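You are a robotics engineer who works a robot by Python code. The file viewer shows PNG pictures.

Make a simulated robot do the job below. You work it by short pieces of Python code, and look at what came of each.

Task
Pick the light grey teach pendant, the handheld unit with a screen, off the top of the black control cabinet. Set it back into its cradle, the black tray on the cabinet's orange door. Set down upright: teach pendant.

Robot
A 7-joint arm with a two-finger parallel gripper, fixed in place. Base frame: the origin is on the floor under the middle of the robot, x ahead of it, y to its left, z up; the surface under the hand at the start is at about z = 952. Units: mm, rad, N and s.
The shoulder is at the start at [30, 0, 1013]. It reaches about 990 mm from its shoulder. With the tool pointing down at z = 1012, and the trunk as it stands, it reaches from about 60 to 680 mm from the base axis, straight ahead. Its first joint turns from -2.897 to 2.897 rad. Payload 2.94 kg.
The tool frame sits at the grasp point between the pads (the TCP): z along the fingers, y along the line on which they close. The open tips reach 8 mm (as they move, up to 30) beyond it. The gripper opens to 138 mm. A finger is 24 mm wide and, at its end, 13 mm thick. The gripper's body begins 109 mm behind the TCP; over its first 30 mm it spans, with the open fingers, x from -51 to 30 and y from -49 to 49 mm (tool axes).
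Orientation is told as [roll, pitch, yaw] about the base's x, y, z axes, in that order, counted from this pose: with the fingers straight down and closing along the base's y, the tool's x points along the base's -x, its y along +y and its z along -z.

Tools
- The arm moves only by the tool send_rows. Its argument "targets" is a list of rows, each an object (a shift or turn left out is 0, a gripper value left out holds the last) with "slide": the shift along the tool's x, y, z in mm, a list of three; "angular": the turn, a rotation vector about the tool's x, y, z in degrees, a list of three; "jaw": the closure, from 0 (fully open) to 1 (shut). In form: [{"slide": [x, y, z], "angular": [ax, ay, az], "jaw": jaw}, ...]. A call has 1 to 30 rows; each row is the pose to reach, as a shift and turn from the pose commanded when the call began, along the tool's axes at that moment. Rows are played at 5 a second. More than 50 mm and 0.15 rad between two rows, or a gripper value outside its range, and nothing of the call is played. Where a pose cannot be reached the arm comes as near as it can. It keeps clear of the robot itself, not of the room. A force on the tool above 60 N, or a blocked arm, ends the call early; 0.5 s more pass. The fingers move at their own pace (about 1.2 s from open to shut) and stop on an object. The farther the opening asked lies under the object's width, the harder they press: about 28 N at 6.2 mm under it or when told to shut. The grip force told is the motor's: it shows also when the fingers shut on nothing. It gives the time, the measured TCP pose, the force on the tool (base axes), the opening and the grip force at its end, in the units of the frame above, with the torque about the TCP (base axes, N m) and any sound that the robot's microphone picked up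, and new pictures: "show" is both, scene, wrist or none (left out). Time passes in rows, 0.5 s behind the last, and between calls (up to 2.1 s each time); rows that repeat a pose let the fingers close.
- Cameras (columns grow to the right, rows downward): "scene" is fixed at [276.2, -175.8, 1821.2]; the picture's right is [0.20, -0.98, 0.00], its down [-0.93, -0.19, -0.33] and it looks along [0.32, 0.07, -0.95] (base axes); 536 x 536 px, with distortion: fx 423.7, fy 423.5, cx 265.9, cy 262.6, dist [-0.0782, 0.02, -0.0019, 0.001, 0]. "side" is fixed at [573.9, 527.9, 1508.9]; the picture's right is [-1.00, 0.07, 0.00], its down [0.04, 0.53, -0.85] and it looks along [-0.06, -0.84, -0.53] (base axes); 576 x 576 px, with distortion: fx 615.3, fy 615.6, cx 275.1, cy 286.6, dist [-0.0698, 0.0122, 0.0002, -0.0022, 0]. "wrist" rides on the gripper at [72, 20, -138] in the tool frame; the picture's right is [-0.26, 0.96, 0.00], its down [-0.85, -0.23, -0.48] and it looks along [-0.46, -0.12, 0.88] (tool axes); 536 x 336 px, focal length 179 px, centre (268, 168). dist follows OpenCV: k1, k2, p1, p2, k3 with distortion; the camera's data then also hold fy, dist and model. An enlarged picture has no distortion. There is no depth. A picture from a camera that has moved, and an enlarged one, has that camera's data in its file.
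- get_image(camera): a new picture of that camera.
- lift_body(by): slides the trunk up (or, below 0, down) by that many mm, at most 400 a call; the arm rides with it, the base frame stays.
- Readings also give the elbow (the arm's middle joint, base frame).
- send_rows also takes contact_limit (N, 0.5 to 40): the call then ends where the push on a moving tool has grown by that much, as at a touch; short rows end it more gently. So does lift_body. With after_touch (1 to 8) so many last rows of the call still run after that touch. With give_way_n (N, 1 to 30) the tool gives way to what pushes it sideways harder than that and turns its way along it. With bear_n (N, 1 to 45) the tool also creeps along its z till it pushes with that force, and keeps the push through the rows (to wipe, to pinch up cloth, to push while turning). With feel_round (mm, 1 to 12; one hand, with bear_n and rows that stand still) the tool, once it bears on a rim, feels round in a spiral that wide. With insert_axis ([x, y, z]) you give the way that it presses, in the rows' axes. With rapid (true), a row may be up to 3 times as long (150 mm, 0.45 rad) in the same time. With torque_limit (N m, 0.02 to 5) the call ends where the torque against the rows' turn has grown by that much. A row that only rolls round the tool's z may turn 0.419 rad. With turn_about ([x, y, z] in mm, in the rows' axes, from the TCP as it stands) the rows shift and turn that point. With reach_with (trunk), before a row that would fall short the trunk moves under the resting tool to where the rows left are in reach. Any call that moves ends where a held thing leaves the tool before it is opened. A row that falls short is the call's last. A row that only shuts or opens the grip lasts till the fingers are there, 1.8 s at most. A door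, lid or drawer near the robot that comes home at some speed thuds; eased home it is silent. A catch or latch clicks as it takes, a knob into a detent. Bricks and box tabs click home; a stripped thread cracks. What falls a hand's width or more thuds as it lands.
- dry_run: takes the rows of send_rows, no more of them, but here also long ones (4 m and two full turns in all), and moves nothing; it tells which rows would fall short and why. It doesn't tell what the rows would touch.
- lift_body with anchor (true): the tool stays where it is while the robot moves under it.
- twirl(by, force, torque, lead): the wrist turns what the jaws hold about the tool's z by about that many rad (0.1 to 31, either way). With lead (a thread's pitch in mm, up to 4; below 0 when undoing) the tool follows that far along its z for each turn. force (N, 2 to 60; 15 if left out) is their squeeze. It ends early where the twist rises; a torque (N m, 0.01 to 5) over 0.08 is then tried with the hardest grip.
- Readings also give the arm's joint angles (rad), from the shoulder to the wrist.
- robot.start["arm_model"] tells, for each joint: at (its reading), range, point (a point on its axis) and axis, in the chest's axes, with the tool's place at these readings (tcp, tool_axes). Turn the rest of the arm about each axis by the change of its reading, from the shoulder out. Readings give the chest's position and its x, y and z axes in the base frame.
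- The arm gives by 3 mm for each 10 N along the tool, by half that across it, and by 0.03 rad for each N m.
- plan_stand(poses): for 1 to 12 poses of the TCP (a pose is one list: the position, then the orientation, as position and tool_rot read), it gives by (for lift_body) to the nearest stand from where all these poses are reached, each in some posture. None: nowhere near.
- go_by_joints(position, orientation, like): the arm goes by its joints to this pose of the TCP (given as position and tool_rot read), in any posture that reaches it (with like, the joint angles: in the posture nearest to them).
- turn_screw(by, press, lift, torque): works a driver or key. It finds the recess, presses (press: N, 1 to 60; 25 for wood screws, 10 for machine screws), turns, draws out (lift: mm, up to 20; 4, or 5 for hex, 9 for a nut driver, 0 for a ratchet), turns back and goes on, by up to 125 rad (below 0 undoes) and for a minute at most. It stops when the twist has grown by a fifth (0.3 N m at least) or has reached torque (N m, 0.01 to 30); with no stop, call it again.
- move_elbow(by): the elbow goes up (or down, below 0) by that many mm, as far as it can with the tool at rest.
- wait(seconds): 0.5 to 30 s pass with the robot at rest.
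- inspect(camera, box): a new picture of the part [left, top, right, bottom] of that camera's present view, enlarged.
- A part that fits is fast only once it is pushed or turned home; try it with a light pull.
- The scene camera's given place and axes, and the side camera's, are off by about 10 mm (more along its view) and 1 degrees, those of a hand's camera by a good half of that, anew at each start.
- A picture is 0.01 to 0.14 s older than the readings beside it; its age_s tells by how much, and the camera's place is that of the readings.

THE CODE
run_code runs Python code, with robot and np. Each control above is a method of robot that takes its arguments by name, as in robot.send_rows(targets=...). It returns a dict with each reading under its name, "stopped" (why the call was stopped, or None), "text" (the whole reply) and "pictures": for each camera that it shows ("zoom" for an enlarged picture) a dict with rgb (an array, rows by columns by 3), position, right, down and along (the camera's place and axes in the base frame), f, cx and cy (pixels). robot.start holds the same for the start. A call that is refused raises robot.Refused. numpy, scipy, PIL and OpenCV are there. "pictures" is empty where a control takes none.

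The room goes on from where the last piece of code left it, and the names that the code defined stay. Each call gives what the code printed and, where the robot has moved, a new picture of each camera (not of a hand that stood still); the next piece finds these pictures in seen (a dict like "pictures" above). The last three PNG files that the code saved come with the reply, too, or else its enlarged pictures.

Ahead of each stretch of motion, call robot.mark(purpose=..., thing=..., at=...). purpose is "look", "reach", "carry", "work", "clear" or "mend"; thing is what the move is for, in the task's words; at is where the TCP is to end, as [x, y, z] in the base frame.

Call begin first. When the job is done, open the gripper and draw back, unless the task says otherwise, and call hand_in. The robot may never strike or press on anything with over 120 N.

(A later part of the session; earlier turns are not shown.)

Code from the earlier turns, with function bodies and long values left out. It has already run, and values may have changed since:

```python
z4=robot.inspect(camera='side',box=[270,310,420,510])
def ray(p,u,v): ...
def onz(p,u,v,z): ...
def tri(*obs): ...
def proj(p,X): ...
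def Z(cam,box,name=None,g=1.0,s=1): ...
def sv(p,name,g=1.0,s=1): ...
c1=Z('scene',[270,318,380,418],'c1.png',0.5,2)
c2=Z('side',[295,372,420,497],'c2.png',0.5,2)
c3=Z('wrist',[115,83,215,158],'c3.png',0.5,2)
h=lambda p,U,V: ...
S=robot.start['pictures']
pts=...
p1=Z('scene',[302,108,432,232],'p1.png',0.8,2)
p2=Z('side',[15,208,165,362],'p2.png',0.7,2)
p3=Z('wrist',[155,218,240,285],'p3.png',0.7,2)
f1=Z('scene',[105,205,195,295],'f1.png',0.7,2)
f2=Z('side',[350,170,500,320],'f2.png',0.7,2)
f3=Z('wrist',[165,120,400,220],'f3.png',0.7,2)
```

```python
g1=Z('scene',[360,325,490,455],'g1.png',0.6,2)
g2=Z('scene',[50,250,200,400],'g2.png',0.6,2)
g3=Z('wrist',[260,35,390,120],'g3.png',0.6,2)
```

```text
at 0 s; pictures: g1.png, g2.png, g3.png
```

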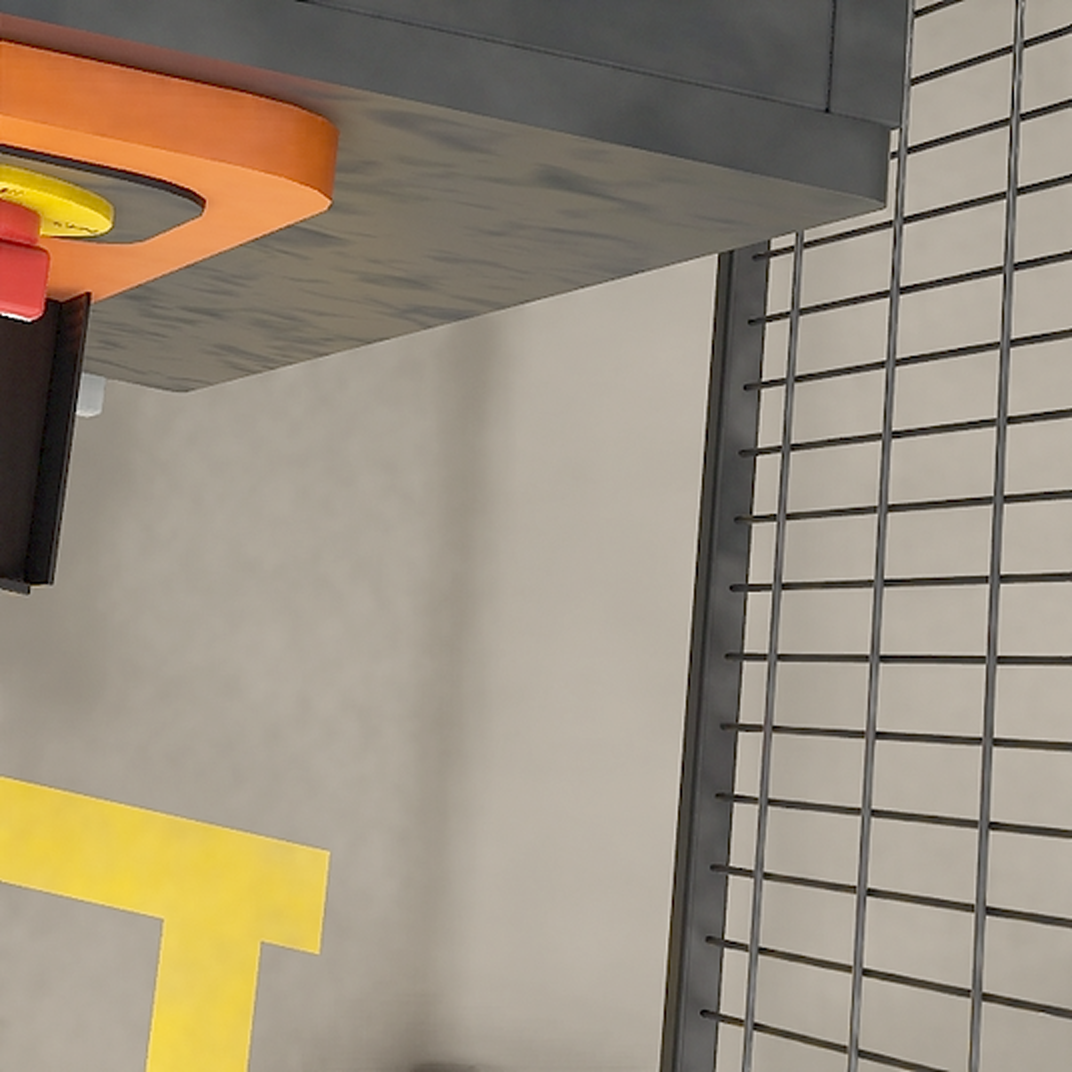

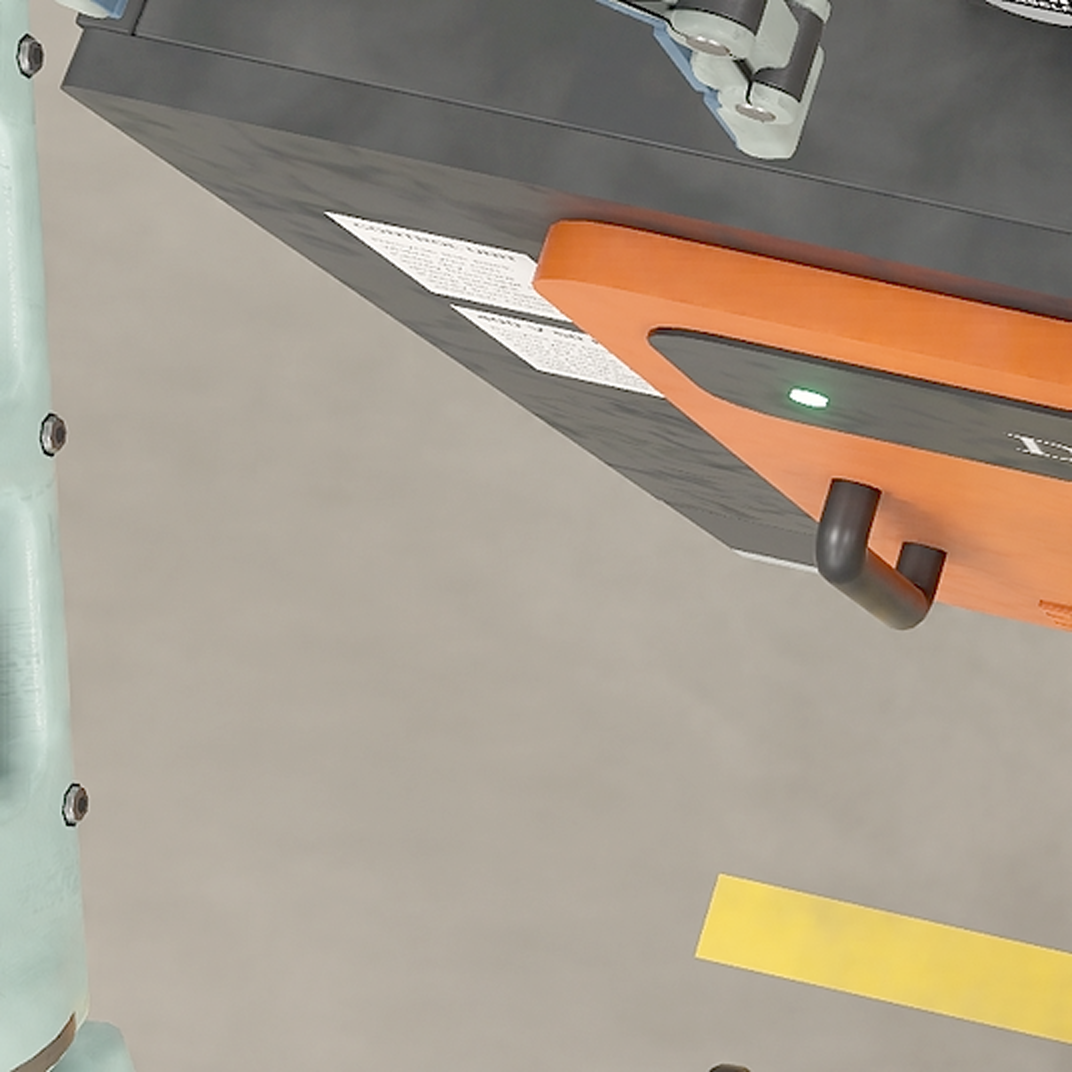

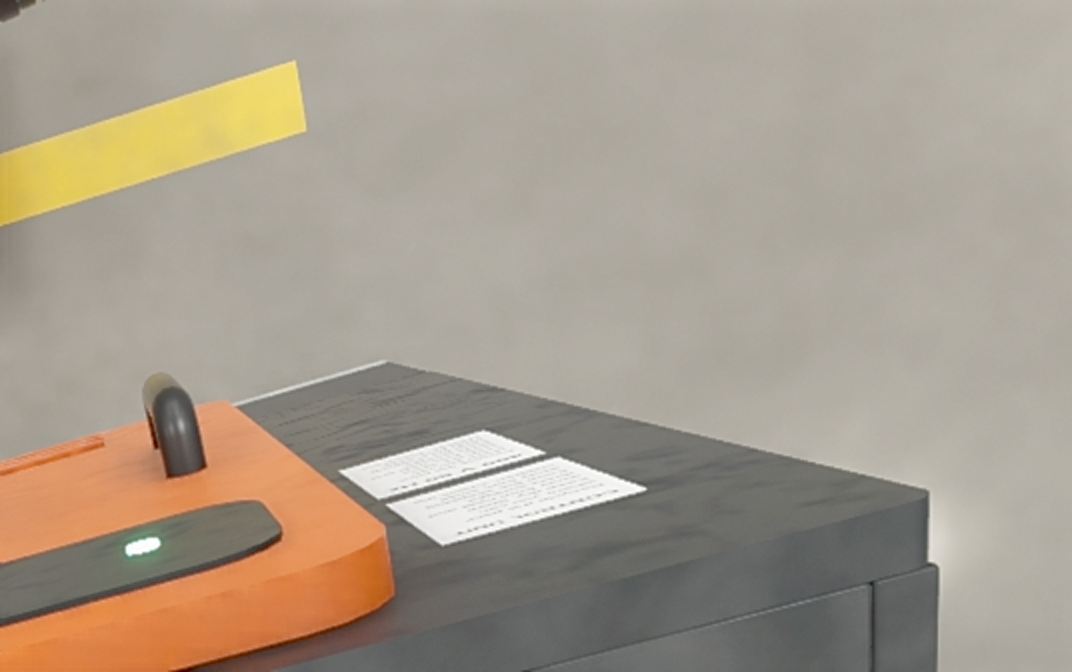

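```python
g4=Z('side',[250,205,350,305],'g4.png',0.6,2)
g5=Z('wrist',[45,135,135,195],'g5.png',0.6,2)
g6=Z('scene',[390,440,480,530],'g6.png',0.6,2)
```

```text
at 0 s; pictures: g4.png, g5.png, g6.png
```

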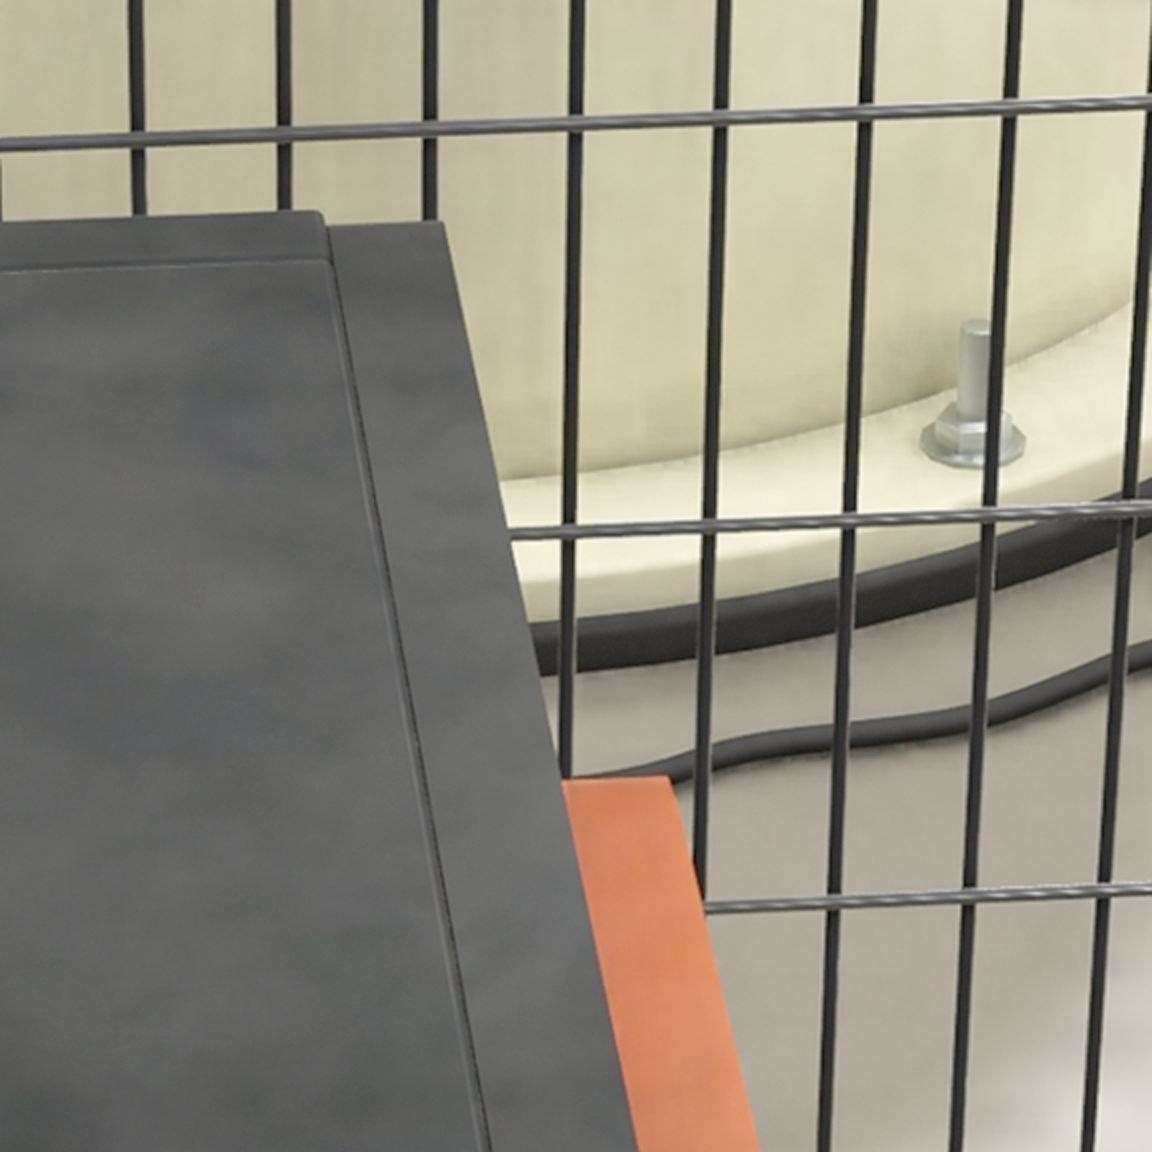

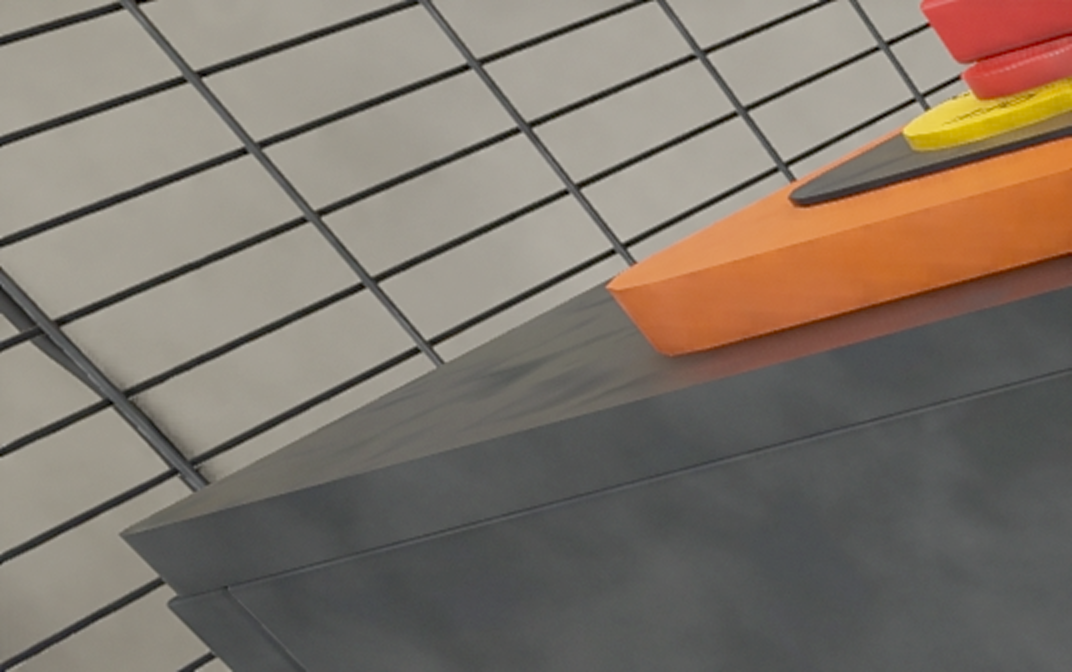

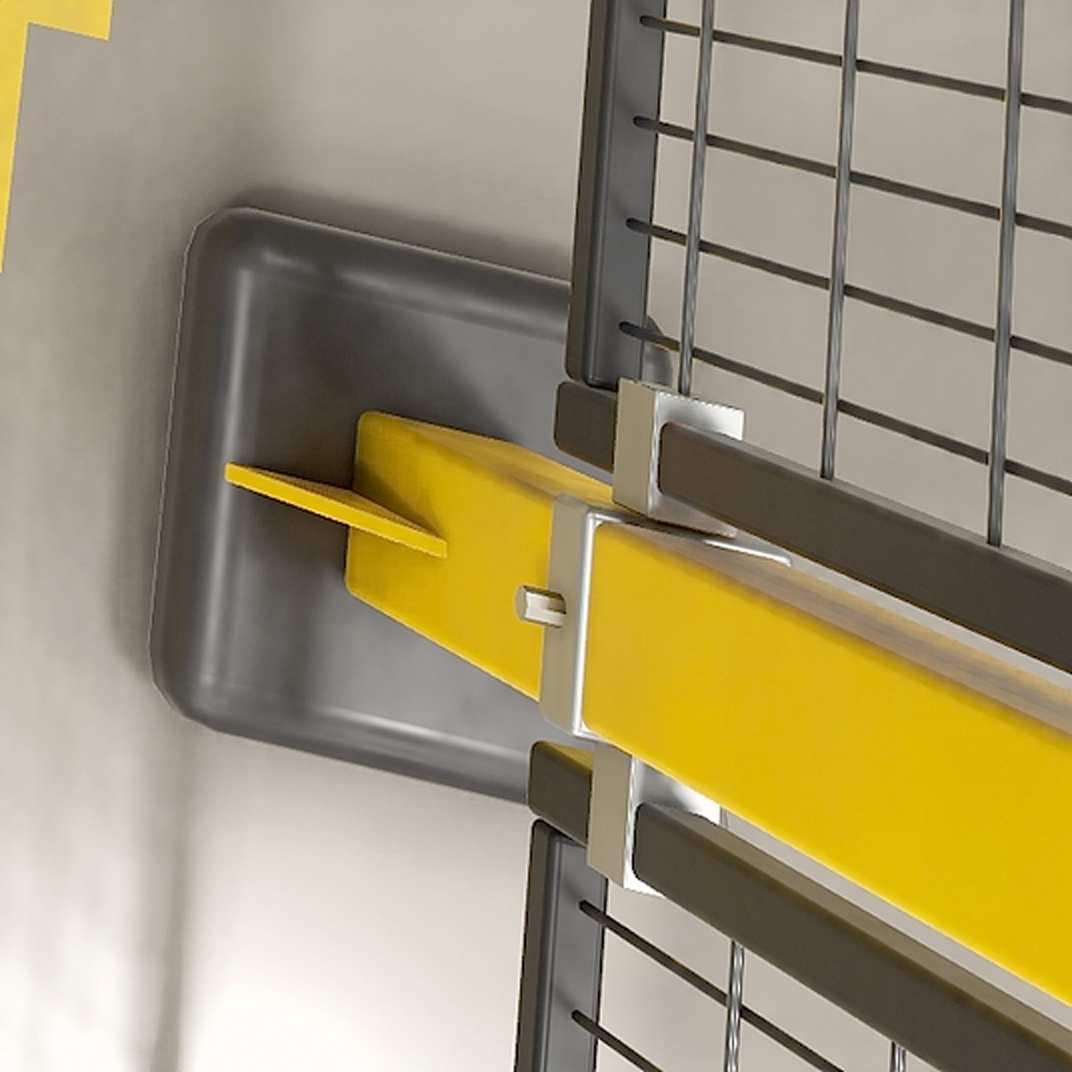

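```python
from scipy.optimize import least_squares
from scipy.spatial.transform import Rotation as Ro
R0=np.diag([-1.,1,-1])
def Rt(rpy): return Ro.from_euler('xyz',rpy).as_matrix()@R0
T0=(np.array(robot.start['position']),Rt(robot.start['tool_rot']))
for p in (c1,p1,f1,g1,g2,g6,S['scene']): p['cam']=0
for p in (c2,p2,f2,g4,S['side'],z4['pictures']['zoom']): p['cam']=1
for p in (c3,p3,f3,g3,g5,S['wrist']): p['cam']=2
def corr(p,cp):
    q=dict(p);c=cp[p['cam']]
    M=np.array([p['right'],p['down'],p['along']]).T
    M2=M@Ro.from_rotvec(c[3:]).as_matrix()
    q['position']=p['position']+M@c[:3];q['right'],q['down'],q['along']=M2.T
    return q
L={'FR':[h(g1,886,206),h(g4,442,221),h(g5,121,535)],
'sR':[h(g1,829,112),h(g4,331,260),h(g5,227,587)],
'FL':[h(g2,62,88),h(g3,928,491)],'sL':[h(g2,134,35),h(g3,872,583)],
'LED':[h(g2,808,397),h(g3,142,546)],'l1':[h(g2,325,212),h(g3,647,489)],'l3':[h(g2,452,306),h(g3,546,452)],'l4':[h(g2,538,370),h(g3,484,431)],
'tL1':[h(g2,720,874),h(g3,306,130)],'tL2':[h(g2,696,956),h(g3,296,61)],
'tR1':[h(g1,330,852),h(c3,422,117)],'tR2':[h(g1,319,954),h(c3,388,54)],'tR3':[h(g1,261,941),h(c3,420,43)],'tR4':[h(g1,162,918),h(c3,477,23)],
'gt':[h(g6,227,473),h(c2,920,763)],'gu':[h(g6,445,548),h(c2,915,481)],'bolt':[h(g6,521,604),h(c2,954,285)]}
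for k in 'ABCDEG': L[k]=pts[k]
L['Bbot']=pts['Bbot']
# gripper obs: (pose, param idx, sx, sy, obs)
G=[(T0,0,1,-1,h(f1,592,716)),(T0,0,1,1,h(f3,969,239)),(T0,0,-1,1,h(f2,578,780)),(T0,0,1,-1,h(f3,9,460)),
(T0,1,1,-1,h(f1,510,602)),(T0,1,-1,1,h(f2,640,376)),(T0,1,1,1,h(S['wrist'],844,356)),(T0,1,1,-1,h(S['wrist'],265,477)),
(T0,2,-1,-1,h(f2,197,409)),(T0,2,1,-1,h(f2,392,405)),(T0,2,1,-1,h(f3,150,350)),(T0,2,-1,-1,h(f3,195,434)),(T0,2,1,1,h(f3,798,190)),(T0,2,-1,1,h(f3,803,283))]
def BA(L,G,gp0,extra=None):
    keys=list(L);ng=len(gp0)
    x0=np.concatenate([np.zeros(18),np.ravel(gp0)]+[tri(*L[k])[0] for k in keys])
    def un(x): return x[:18].reshape(3,6),x[18:18+3*ng].reshape(ng,3),dict(zip(keys,x[18+3*ng:].reshape(-1,3)))
    def res(x,v=False):
        cp,gp,P=un(x);r=[]
        for i,(sp,sa) in enumerate([(8,.012),(8,.012),(4,.007)]): r+=list(cp[i,:3]/np.array([sp,sp,sp*1.5]))+list(cp[i,3:]/sa)
        for k in keys:
            for p,u,w in L[k]:
                e=(proj(corr(p,cp),P[k])-[u,w])/p['f']/(0.0012 if p['cam']==2 else 0.0005);r+=list(e)
                if v and abs(e).max()>1.5: print(k,p['cam'],e.round(1))
        for T,i,sx,sy,(p,u,w) in G:
            X=T[0]+T[1]@(gp[i]*[sx,sy,1]);e=(proj(corr(p,cp),X)-[u,w])/p['f']*np.linalg.norm(X-p['position'])/0.8;r+=list(e)
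            if v and abs(e).max()>1.5: print('g',i,p['cam'],e.round(1))
        r+=[(gp[2,1]-69)/1.5,(gp[2,2]-8)/1.5]
        for k in keys:
            if k[0]=='t': r.append((P[k][2]-0.5)/1.)
        r+=[(P['FR'][2]-952)/2,(P['FR'][2]-P['FL'][2])/.5,(P['sR'][2]-P['sL'][2])/.5]
        r+=[(P['A'][2]-P[k][2])/.5 for k in 'BCD']
        r+=[(P['Bbot'][0]-P['B'][0])/.7,(P['Bbot'][1]-P['B'][1])/1.5]
        if extra: r+=extra(cp,gp,P)
        return np.array(r)
    s=least_squares(res,x0,x_scale='jac',loss='soft_l1');res(s.x,True)
    C=np.linalg.inv(s.jac.T@s.jac);sd=un(np.sqrt(np.diag(C)))
    return un(s.x),sd,s.cost
(cp,gp,P),sd,cost=BA(L,G,[[14,80,-25],[16,85,-60],[11,69,8]])
np.set_printoptions(suppress=True,precision=3,linewidth=150)
print(cost);print(cp);print(gp)
for k in P: print(k,P[k].round(1),sd[2][k].round(1))
ct=lambda *o: tri(*[(corr(p,cp),u,v) for p,u,v in o])
print(ct(*pts['swL']),ct(*pts['swR']))
```

```text
Bbot 2 [-0.4 -1.5]
g 2 2 [0.4 2.4]
14.67641055959162
[[  1.95   -2.779 -12.975  -0.003   0.001  -0.005]
 [ -1.784   4.686  15.715   0.006   0.002   0.007]
 [  0.178  -2.168  -8.667   0.002   0.005   0.   ]]
[[ 13.253  82.076 -28.039]
 [ 13.405  83.162 -68.129]
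 [ 11.556  69.177   9.279]]
FR [ 469.4 -573.3  958.7] [2.3 4.9 2.4]
sR [ 490.1 -556.   961.2] [2.3 4.8 2.4]
FL [472.  338.9 958.7] [1.8 2.6 2.4]
sL [493.5 321.5 961.2] [1.8 2.5 2.4]
LED [444.7 111.  843.9] [2.1 1.7 4.2]
l1 [471.6 293.7 853.2] [2.5 3.1 6.2]
l3 [472.  295.5 720. ] [3.  3.3 6.8]
l4 [470.8 293.4 618.3] [3.3 3.5 7.5]
tL1 [291.9 324.2   0.5] [5.9 5.  1. ]
tL2 [242.8 324.5   0.5] [5.9 5.  1. ]
tR1 [ 289.  -742.     0.4] [5.9 6.6 1. ]
tR2 [ 239.6 -741.8    0.5] [5.9 6.6 1. ]
tR3 [ 239.4 -712.1    0.5] [5.9 6.5 1. ]
tR4 [ 239.3 -661.     0.5] [5.8 6.3 1. ]
gt [ 108.8 -783.8   46.9] [6.  7.4 5.4]
gu [ 109.7 -826.3  137.1] [5.7 7.4 5. ]
bolt [ 109.4 -812.3  238.5] [5.4 7.1 4.6]
A [ 348.9 -438.3  658.8] [3.  4.6 2.9]
B [ 348.8 -193.1  658.9] [2.8 3.2 3. ]
C [ 446.9 -438.2  658.9] [3.  4.7 2.9]
D [ 447.7 -193.4  658.9] [2.8 3.4 3. ]
E [ 345.9 -434.4  643. ] [3.1 4.5 2.9]
G [ 445.7 -435.3  629.8] [3.1 4.7 3.6]
Bbot [ 349.  -192.3  618.8] [2.9 3.4 3.8]
(array([ 411.2, -323.9,  846.8]), [1.8, 4.1, 3.9]) (array([ 411. , -385.1,  839.7]), [0.9, 0.4, 1.3])
at 0 s; pictures: none, as the robot has not moved
```

```python
sil=[(p1,[(140,340),(500,342),(922,344),(960,356),(975,385),(996,540),(990,578),(940,650),(888,728),(866,750),(838,757),(500,755),(108,752),(78,742),(62,705),(58,556),(92,378),(108,350)]),
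(p2,[(385,98),(612,70),(645,74),(675,100),(686,130),(746,490),(806,968),(802,1010),(778,1040),(745,1054),(490,1095),(445,1090),(415,1065),(314,650),(332,150),(345,118)]),
(p3,[(398,190),(655,90),(688,87),(785,185),(790,212),(728,452),(715,474),(690,487),(362,600)])]
def sdf(X,c,R,hd,r):
    q=np.abs((X-c)@R)-(hd-r)
    return np.linalg.norm(np.maximum(q,0),axis=-1)+np.minimum(q.max(-1),0)-r
def fitbox(sil,x0):
    rays=[ray(*h(corr(p,cp),U,V)) for p,l in sil for U,V in l]
    def res(x):
        R=Ro.from_euler('z',x[3]).as_matrix();r=[]
        for o,d in rays:
            t=(x0[:3]-o)@d+np.arange(-160,160,.5)
            r.append(sdf(o+t[:,None]*d,x[:3],R,x[4:7]/2,x[7]).min())
        return np.array(r)
    s=least_squares(res,x0,x_scale=[1,1,1,.01,1,1,1,1],loss='soft_l1')
    return s.x,s.fun
bx,r=fitbox(sil,np.array([790,-280,1020,.19,65,210,140,12.]))
print(bx,np.degrees(bx[3]),bx[2]-bx[6]/2,bx[2]+bx[6]/2);print(r.round(1))
Rb=Ro.from_euler('z',bx[3]).as_matrix()
def onface(p,u,v,off):
    o,d=ray(corr(p,cp),u,v);o=(o-bx[:3])@Rb;d=d@Rb
    return o+d*(bx[4]/2+off-o[0])/d[0]
for U,V,off in [(402,1038,0),(318,680,0),(370,992,3),(308,720,3),(311,584,1),(324,210,1)]: print(onface(*h(p2,U,V),off).round(1))
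```

```text
[ 801.647 -288.954 1017.816    0.206   73.995  233.17   108.799   13.184] 11.828247818197719 963.4163712146599 1072.2152392037522
[ 0.3  0.3  0.2  0.2  0.   0.   0.2 -0.   0.3  0.2  0.2  0.1 -0.3  0.2  0.3  0.  -0.1  0.7 -0.5 -0.4 -0.4 -0.5 -0.2  0.   0.2  0.4  0.4  0.5  0.
 -0.3 -0.6 -0.  -0.3 -0.3  0.3 -0.7 -0.7  0.1 -0.9 -0.4  0.3  0.3  0.4]
[ 37.  102.4 -41.9]
[ 37.  103.2  38.5]
[ 40.  107.3 -26.9]
[ 40.  104.6  31.5]
[38.  75.1 42. ]
[ 38.  -80.1  42. ]
at 0 s; pictures: none, as the robot has not moved
```

```python
def Rtool(yaw,th,lean=0):
    s,c=np.sin(np.radians(th)),np.cos(np.radians(th))
    R=np.array([[0,-c,s],[-1,0,0],[0,-s,-c]]).T
    return Ro.from_euler('z',yaw,degrees=True).as_matrix()@Ro.from_euler('y',-lean,degrees=True).as_matrix()@R
def rpy(R): return Ro.from_matrix(R@R0.T).as_euler('xyz')
def pose(p,R): return [float(a) for a in list(p)+list(rpy(R))]
top=bx[2]+bx[6]/2
for dy,th,off in [(0,60,60),(3,55,35),(5,52,25),(6,52,25),(7,50,25),(8,50,20),(10,45,20)]:
    R=Rtool(np.degrees(bx[3])+dy,th);p=bx[:3]+Rb@[0,off,0];p[2]=top-20
    w=p-272*R[:,2]
    Rp=Rtool(0,th,3);pp=np.array([386,-315.7+off,625+109-20])
    print(dy,th,off,p.round(),w.round(),np.hypot(w[0]-30,w[1]).round(1))
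    print('   ',robot.plan_stand(poses=[pose(p,R),pose(pp,Rp)])['text'])
print(ct(h(g2,855,485),h(g3,185,470)),ct(h(g2,840,565),h(g3,175,405)))
print('door top',ct(h(g1,318,190),h(g4,668,777),h(g5,615,290)))
w1=Z('scene',[0,90,150,260],'w1.png',0.7,2)
w2=Z('side',[340,0,576,200],'w2.png',0.7,2)
```

```text
0 60 60 [ 789. -230. 1052.] [ 741.    0. 1188.] 711.1
    by: None
3 55 35 [ 794. -255. 1052.] [ 737.  -39. 1208.] 708.5
    by: None
5 52 25 [ 797. -264. 1052.] [ 734.  -59. 1220.] 707.0
    by: None
6 52 25 [ 797. -264. 1052.] [ 731.  -60. 1220.] 703.5
    by: None
7 50 25 [ 797. -264. 1052.] [ 729.  -67. 1227.] 702.5
    by: None
8 50 20 [ 798. -269. 1052.] [ 727.  -73. 1227.] 700.7
    by: None
10 45 20 [ 798. -269. 1052.] [ 726.  -91. 1245.] 701.9
    by: None
(array([447.4, 140.7, 640.1]), [0.7, 0.7]) (array([418. , 144. , 614.8]), [0.4, 0.4])
door top (array([ 447.9, -435. ,  928.4]), [0.7, 1.4, 1.5])
at 0 s; pictures: scene, wrist, side, w1.png, w2.png
```

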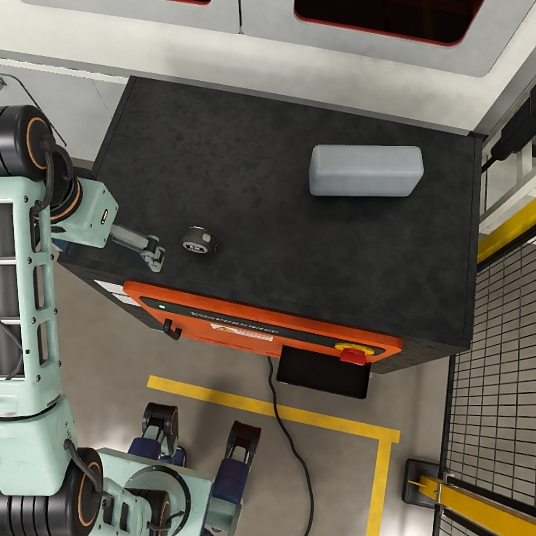

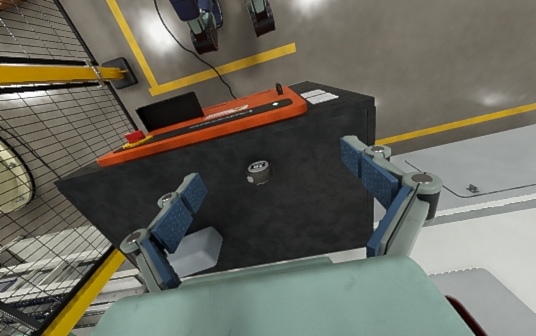

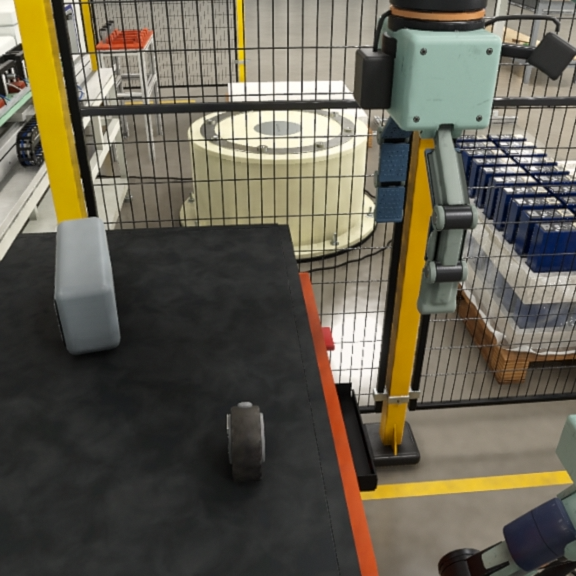

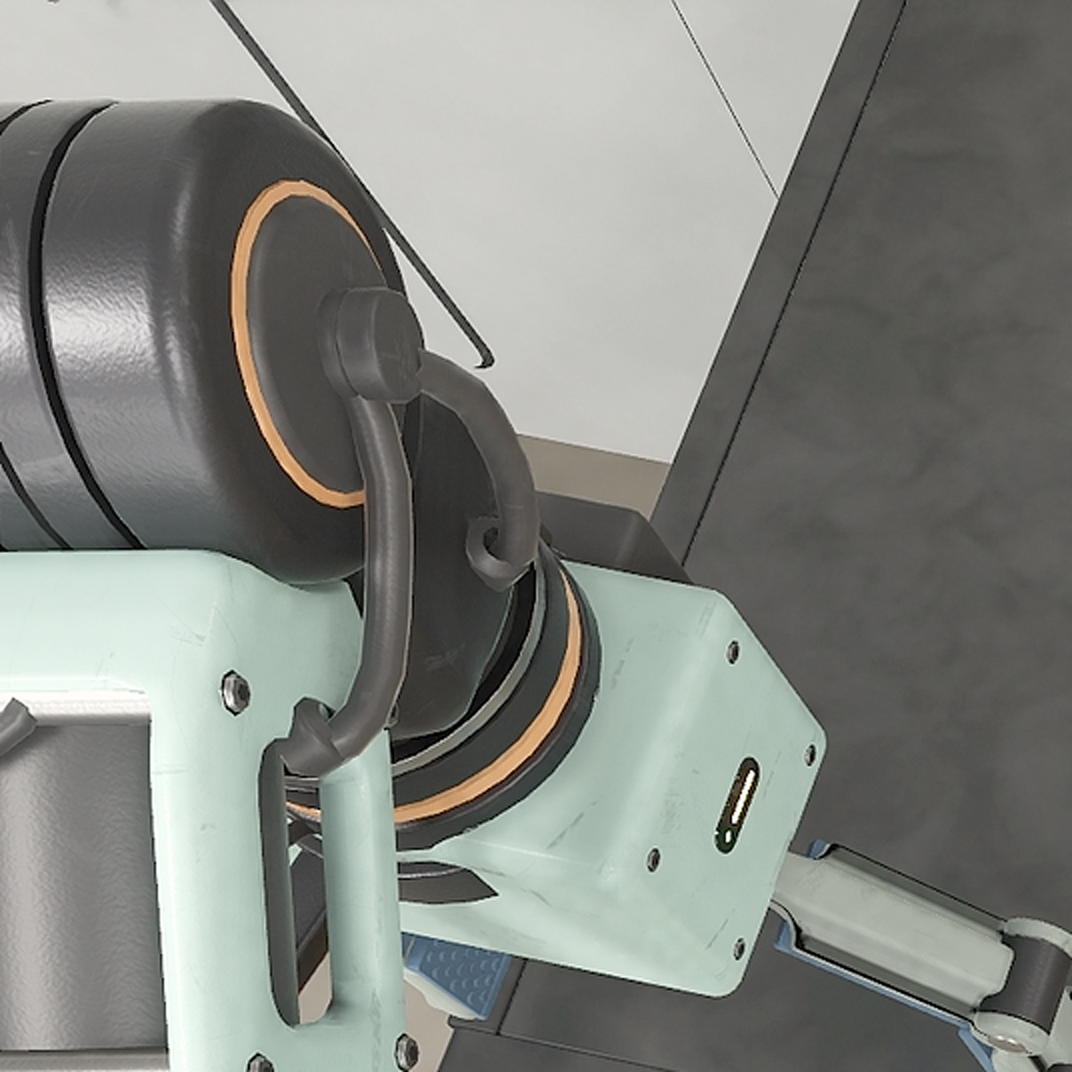

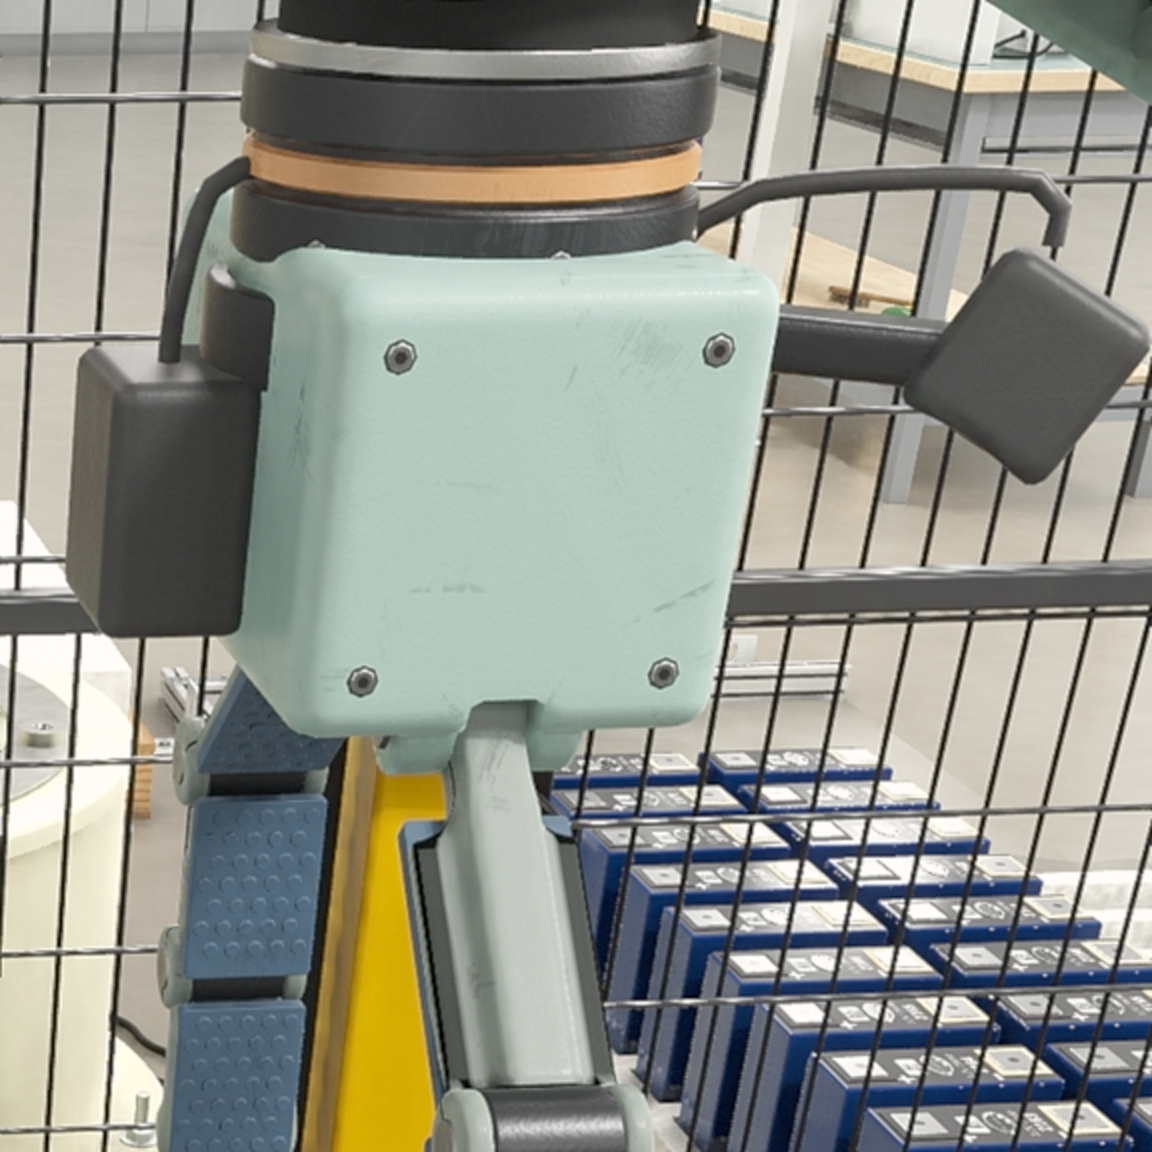

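```python
def row(p0,Rc,p,R,jaw=None):
    d={'slide':[float(a) for a in Rc.T@(np.array(p)-p0)],'angular':[float(a) for a in np.degrees(Ro.from_matrix(Rc.T@R).as_rotvec())]}
    if jaw is not None: d['jaw']=float(jaw)
    return d
import time
for dy,th,off in [(0,85,90),(0,60,70),(5,52,25),(8,50,20),(12,55,20),(20,55,20)]:
    t=time.time()
    R=Rtool(np.degrees(bx[3])+dy,th);p=bx[:3]+Rb@[0,off,0];p[2]=top-20
    w=p-272*R[:,2]
    Rp=Rtool(0,th,3);pp=np.array([386,-315.7+off,625+109-20])
    print(dy,th,off,p.round(),w.round(),np.hypot(w[0]-30,w[1]).round(1))
    print('   ',robot.plan_stand(poses=[pose(p,R)])['text'],'|',robot.plan_stand(poses=[pose(pp,Rp)])['text'])
    print('   ',robot.dry_run(targets=[row(*T0,p,R)])['text'],time.time()-t)
```

```text
0 85 90 [ 783. -201. 1052.] [ 728.   64. 1076.] 700.6
    by: None | by: 0.0
    would fall short: row 1 (row 1: joint 6 at its end (1 is at the shoulder); short by 485.0 mm and 2.112 rad; another posture of the arm reaches the last pose; with reach_with the robot looks for a place from which the rows are in reach) 0.38005661964416504
0 60 70 [ 787. -220. 1052.] [ 739.   10. 1188.] 709.1
    by: None | by: 0.0
    would fall short: row 1 (row 1: joint 6 at its end (1 is at the shoulder); short by 489.0 mm and 1.902 rad; the last pose is in reach with the trunk moved by 100.0 mm; with reach_with the robot looks for a place from which the rows are in reach) 0.5794665813446045
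5 52 25 [ 797. -264. 1052.] [ 734.  -59. 1220.] 707.0
    by: None | by: 0.0
    would fall short: row 1 (row 1: joint 6 at its end (1 is at the shoulder); short by 508.0 mm and 1.868 rad; the last pose is in reach with the trunk moved by 100.0 mm; with reach_with the robot looks for a place from which the rows are in reach) 0.7347135543823242
8 50 20 [ 798. -269. 1052.] [ 727.  -73. 1227.] 700.7
    by: None | by: 0.0
    would fall short: row 1 (row 1: joint 6 at its end (1 is at the shoulder); short by 501.0 mm and 1.85 rad; the last pose is in reach with the trunk moved by 100.0 mm; with reach_with the robot looks for a place from which the rows are in reach) 1.062302589416504
12 55 20 [ 798. -269. 1052.] [ 708.  -66. 1208.] 680.7
    by: None | by: 0.0
    would fall short: row 1 (row 1: joint 6 at its end (1 is at the shoulder); short by 504.0 mm and 1.955 rad; another posture of the arm reaches the last pose; with reach_with the robot looks for a place from which the rows are in reach) 0.3325669765472412
20 55 20 [ 798. -269. 1052.] [ 680.  -80. 1208.] 655.0
    by: 200.0 | by: 0.0
    would fall short: row 1 (row 1: joint 6 at its end (1 is at the shoulder); short by 491.0 mm and 2.007 rad; another posture of the arm reaches the last pose; with reach_with the robot looks for a place from which the rows are in reach) 0.325747013092041
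at 0 s; pictures: scene, wrist, side
```

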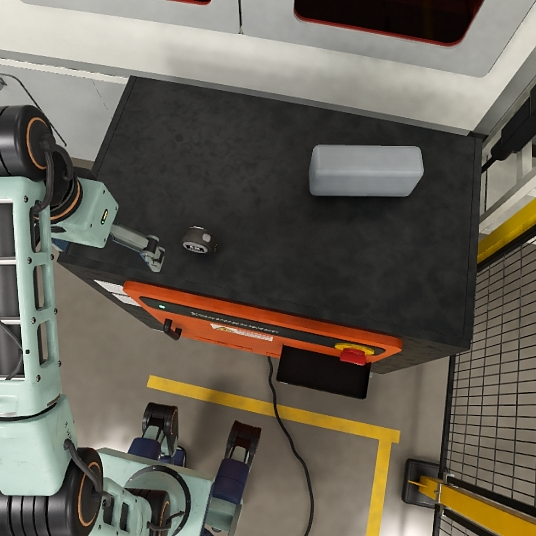

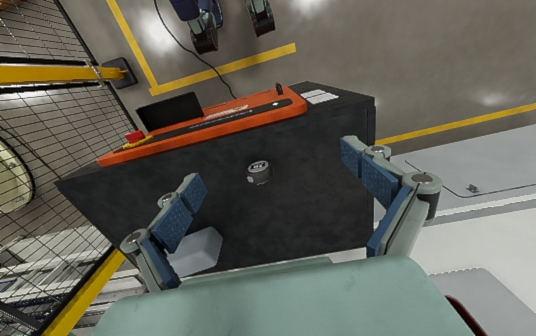

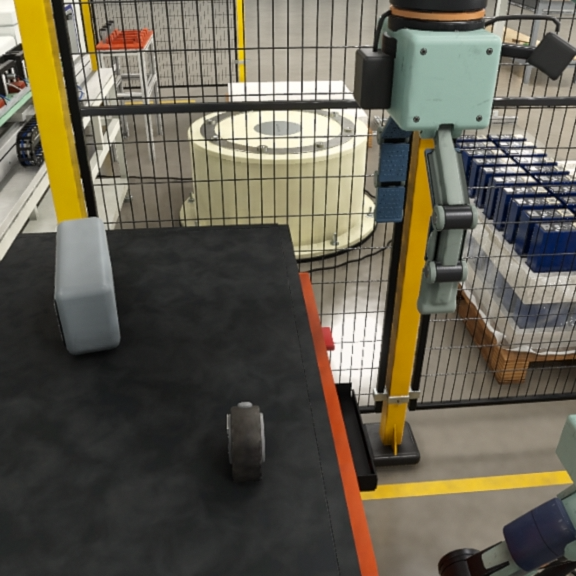

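```python
AM=robot.start['arm_model']
def fk(q,chest):
    R=np.eye(3);t=np.zeros(3);pts_=[];ax=[]
    for i in range(7):
        p=np.array(AM['point'][i]);a=np.array(AM['axis'][i]);a=a/np.linalg.norm(a)
        pts_.append(R@p+t+chest);ax.append(R@a)
        Ri=Ro.from_rotvec(a*(q[i]-AM['at'][i])).as_matrix()
        t=t+R@(p-Ri@p);R=R@Ri
    return R@np.array(AM['tcp'])+t+chest,R@np.array(AM['tool_axes']).T,np.array(pts_),np.array(ax)
w1['cam']=0
ch=np.array(robot.start['chest position'])
_,_,J,AX=fk(robot.start['joint angles'],ch)
def toaxis(U,V):
    o,d=ray(*h(corr(w1,cp),U,V));a=AX[5];n=np.cross(a,d);n/=np.linalg.norm(n)
    s=np.linalg.lstsq(np.array([a,-d]).T,o-J[5],rcond=None)[0]
    return round(s[0],1),round((o-J[5])@n,1)
print(toaxis(312,340),toaxis(400,345),toaxis(150,100),toaxis(310,582))
lo,hi=np.array(AM['range']).T
def ik(p,R,q,chest):
    q=np.array(q,float)
    for it in range(60):
        t,Rc,J,AX=fk(q,chest)
        e=np.r_[(p-t)/1000,Ro.from_matrix(R@Rc.T).as_rotvec()*.3]
        if np.linalg.norm(e)<1e-5:break
        Jm=np.array([np.r_[np.cross(AX[i],t-J[i])/1000,AX[i]*.3] for i in range(7)]).T
        q=np.clip(q+Jm.T@np.linalg.solve(Jm@Jm.T+1e-4*np.eye(6),e),lo,hi)
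    return q,np.linalg.norm(e)*1000
def interp(A,B,s): return A[0]+(B[0]-A[0])*s, A[1]@Ro.from_rotvec(Ro.from_matrix(A[1].T@B[1]).as_rotvec()*s).as_matrix()
for th,dy,off in [(52,6,20),(45,10,20),(58,4,20)]:
  R=Rtool(np.degrees(bx[3])+dy,th);p=bx[:3]+Rb@[0,off,0];p[2]=top-20
  way=[T0,(p-100*R[:,2],R),(p,R),(p+[-30,0,70],R),(np.array([355,-296,1122.]),Rtool(0,th)),(np.array([384,-296,714.]),Rtool(0,th,3))]
  q=robot.start['joint angles']
  for s in np.linspace(0,1,10): q,e=ik(*T0,q,ch+[0,0,180*s])
  for A,B in zip(way,way[1:]):
    for s in np.linspace(0,1,20): q,e=ik(*interp(A,B,s),q,ch+[0,0,180])
    _,_,J,AX=fk(q,ch+[0,0,180]);print(q,round(e,1),J[3].round(),J[5].round(),AX[5].round(2))
  print()
```

```text
(np.float64(-33.4), np.float64(-0.8)) (np.float64(-45.4), np.float64(0.0)) (np.float64(-18.6), np.float64(-32.1)) (np.float64(-28.9), np.float64(32.0))
[-0.014  1.063  0.003  0.766 -0.955  1.182 -1.54 ] 0.0 [ 361.    4. 1338.] [ 708.   10. 1281.] [-0.22  0.58 -0.79]
[ 0.095  1.296  0.013  0.48  -0.944  1.131 -1.653] 0.0 [ 384.  -34. 1257.] [ 732.  -65. 1220.] [-0.11  0.61 -0.79]
[ 0.097  1.042  0.003  0.783 -0.953  1.097 -1.612] 0.0 [ 356.  -32. 1344.] [ 702.  -65. 1290.] [-0.15  0.6  -0.79]
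[ 0.027  0.164 -0.231  2.312 -1.252  0.892 -0.867] 0.0 [ 121.  -11. 1542.] [ 355.  -82. 1289.] [-0.65  0.47 -0.6 ]
[ 0.061  1.378 -0.159  1.887 -1.847  0.78   0.267] 0.0 [ 388.  -28. 1229.] [375. -82. 881.] [-0.97 -0.16  0.16]

[ 0.061  1.002  0.063  0.789 -0.857  1.138 -1.695] 0.0 [ 351.  -18. 1358.] [ 700.  -25. 1315.] [-0.15  0.7  -0.7 ]
[ 0.147  1.246  0.072  0.511 -0.847  1.095 -1.796] 0.0 [ 378.  -50. 1275.] [ 726.  -91. 1245.] [-0.05  0.72 -0.69]
[ 0.161  1.012  0.07   0.772 -0.848  1.076 -1.774] 0.0 [ 349.  -50. 1355.] [ 696.  -91. 1315.] [-0.07  0.72 -0.69]
[ 0.142  0.121 -0.173  2.268 -1.101  0.83  -1.068] 0.0 [ 105.  -17. 1546.] [ 355. -104. 1314.] [-0.48  0.62 -0.62]
[ 0.149  1.304 -0.136  1.934 -1.958  0.69   0.267] 0.0 [ 381.  -58. 1255.] [ 374. -104.  906.] [-0.97 -0.19  0.14]

[-0.067  1.116 -0.045  0.755 -1.032  1.213 -1.432] 0.0 [ 367.   21. 1320.] [ 712.   34. 1249.] [-0.28  0.47 -0.84]
[ 0.058  1.337 -0.036  0.465 -1.022  1.154 -1.553] 0.0 [ 387.  -23. 1243.] [ 735.  -47. 1196.] [-0.16  0.5  -0.85]
[ 0.05   1.069 -0.051  0.799 -1.038  1.111 -1.496] 0.0 [ 361.  -19. 1336.] [ 705.  -47. 1266.] [-0.22  0.49 -0.85]
[-0.061  0.217 -0.277  2.341 -1.354  0.955 -0.715] 0.0 [ 140.   -3. 1537.] [ 355.  -65. 1266.] [-0.75  0.35 -0.56]
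[-0.004  1.446 -0.174  1.834 -1.748  0.857  0.253] 0.0 [ 391.   -5. 1204.] [377. -65. 858.] [-0.98 -0.13  0.16]
at 0 s; pictures: none, as the robot has not moved
```

```python
TH,DY,OFF=52,6,20
Rg=Rtool(np.degrees(bx[3])+DY,TH);pg=bx[:3]+Rb@[0,OFF,0];pg[2]=top-22
robot.mark(purpose='reach',thing='teach pendant',at=[float(a) for a in pg])
r=robot.lift_body(by=180,anchor=True);print(r['text'])
cur=(np.array(r['position']),Rt(r['tool_rot']))
for th,dy,off in [(52,6,20),(55,4,20),(55,3,25),(58,0,55),(52,8,15)]:
  R=Rtool(np.degrees(bx[3])+dy,th);p=bx[:3]+Rb@[0,off,0];p[2]=top-22
  way=[(p-100*R[:,2],R),(p,R),(p+[-10,0,60],R),(np.array([355,-296,1110.]),Rtool(0,th)),(np.array([355,-296,770.]),Rtool(0,th)),(np.array([384,-296,712.]),Rtool(0,th,3))]
  print(th,dy,off,robot.dry_run(targets=[row(*cur,*w) for w in way])['text'])
```

```text
t: 3.2
position: [435.2, 90.4, 1259.3]
tool_rot: [-0.001, 0.0, -0.001]
wrist_force: [0.2, 0.4, 0.1]
moment: [-0.01, -0.01, 0.0]
opening: 137.8
grip_force: 0.2
joint angles: [-0.166, 0.08, 0.059, 1.639, -0.005, 1.422, 0.225]
elbow: [91.1, 12.5, 1550.2]
trunk travel left (down, up): [-413.0, 41.0]
chest position: [0.4, 0.4, 1193.5]
chest axes: [[1.0, 0.0, 0.0], [0.0, 1.0, 0.0], [0.0, 0.0, 1.0]]
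52 6 20 every row is in reach
55 4 20 every row is in reach
55 3 25 every row is in reach
58 0 55 every row is in reach
52 8 15 every row is in reach
at 3 s; pictures: scene, wrist, side
```

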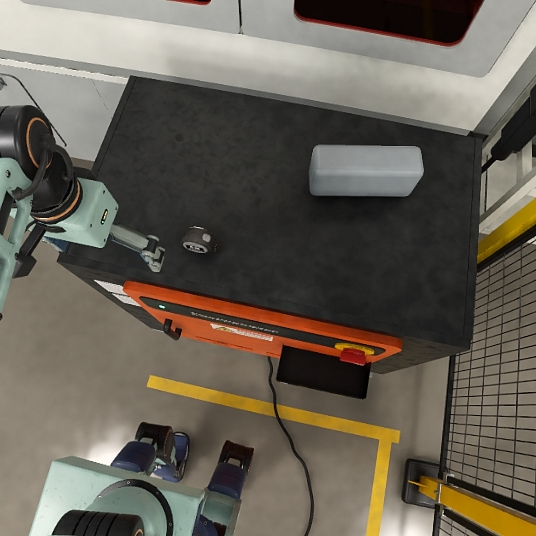

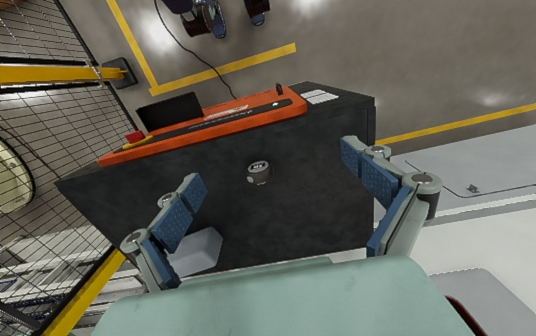

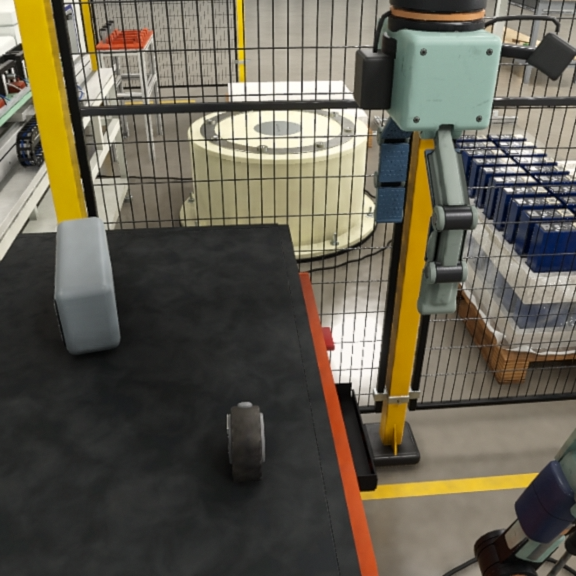

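```python
TH,DY,OFF=55,4,18
Rg=Rtool(np.degrees(bx[3])+DY,TH);pg=bx[:3]+Rb@[0,OFF,0];pg[2]=top-22
def ease(n,a=3,b=3):
    v=np.array([min(1,(i+1)/(a+1),(n-i)/(b+1)) for i in range(n)]);return np.cumsum(v)/v.sum()
def getp(r): return (np.array(r['position']),Rt(r['tool_rot']))
def go(ps,jaws=None,dry=False,**kw):
    global cur,last
    rows=[row(*cur,*w,jaw=None if jaws is None else jaws[i]) for i,w in enumerate(ps)]
    d=robot.dry_run(targets=rows)['text']
    if dry or 'every row' not in d: print(d);return None
    last=robot.send_rows(targets=rows,**kw);cur=getp(last);print(last['text'])
    print('err',(cur[0]-ps[-1][0]).round(1),np.degrees(Ro.from_matrix(cur[1]@ps[-1][1].T).as_rotvec()).round(2));return last
pre=(pg-105*Rg[:,2]+[0,0,10],Rg)
robot.mark(purpose='reach',thing='teach pendant',at=[float(a) for a in pg])
go([interp(cur,pre,s) for s in ease(18)])
T1=cur
q1=Z('wrist',[120,60,420,290],'q1.png',0.7,2)
u,v=proj(corr(S['scene'],cp),cur[0]-20*cur[1][:,2]);q2=Z('scene',[int(u-70),int(v-70),int(u+70),int(v+70)],'q2.png',0.7,2)
u,v=proj(corr(S['side'],cp),cur[0]-20*cur[1][:,2]);q3=Z('side',[max(0,int(u-90)),int(v-80),int(u+90),int(v+100)],'q3.png',0.7,2)
```

```text
t: 7.2
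position: [772.8, -188.6, 1119.8]
tool_rot: [-0.001, 0.956, 1.844]
wrist_force: [0.2, 0.2, -0.3]
moment: [-0.03, -0.04, 0.01]
opening: 137.8
grip_force: 0.1
joint angles: [-0.051, 1.093, -0.035, 0.721, -0.965, 1.232, -1.508]
elbow: [365.4, 16.1, 1329.1]
joints allow a turn about the tool's z of: [4.712, -1.571]
trunk travel left (down, up): [-413.0, 41.0]
chest position: [0.4, 0.3, 1193.4]
chest axes: [[1.0, 0.0, 0.0], [0.0, 1.0, 0.0001], [0.0, -0.0001, 1.0]]
err [-1.7 -0.  -0.6] [ 0.23  0.03 -0.13]
at 7 s; pictures: scene, wrist, side, q1.png, q2.png, q3.png
```

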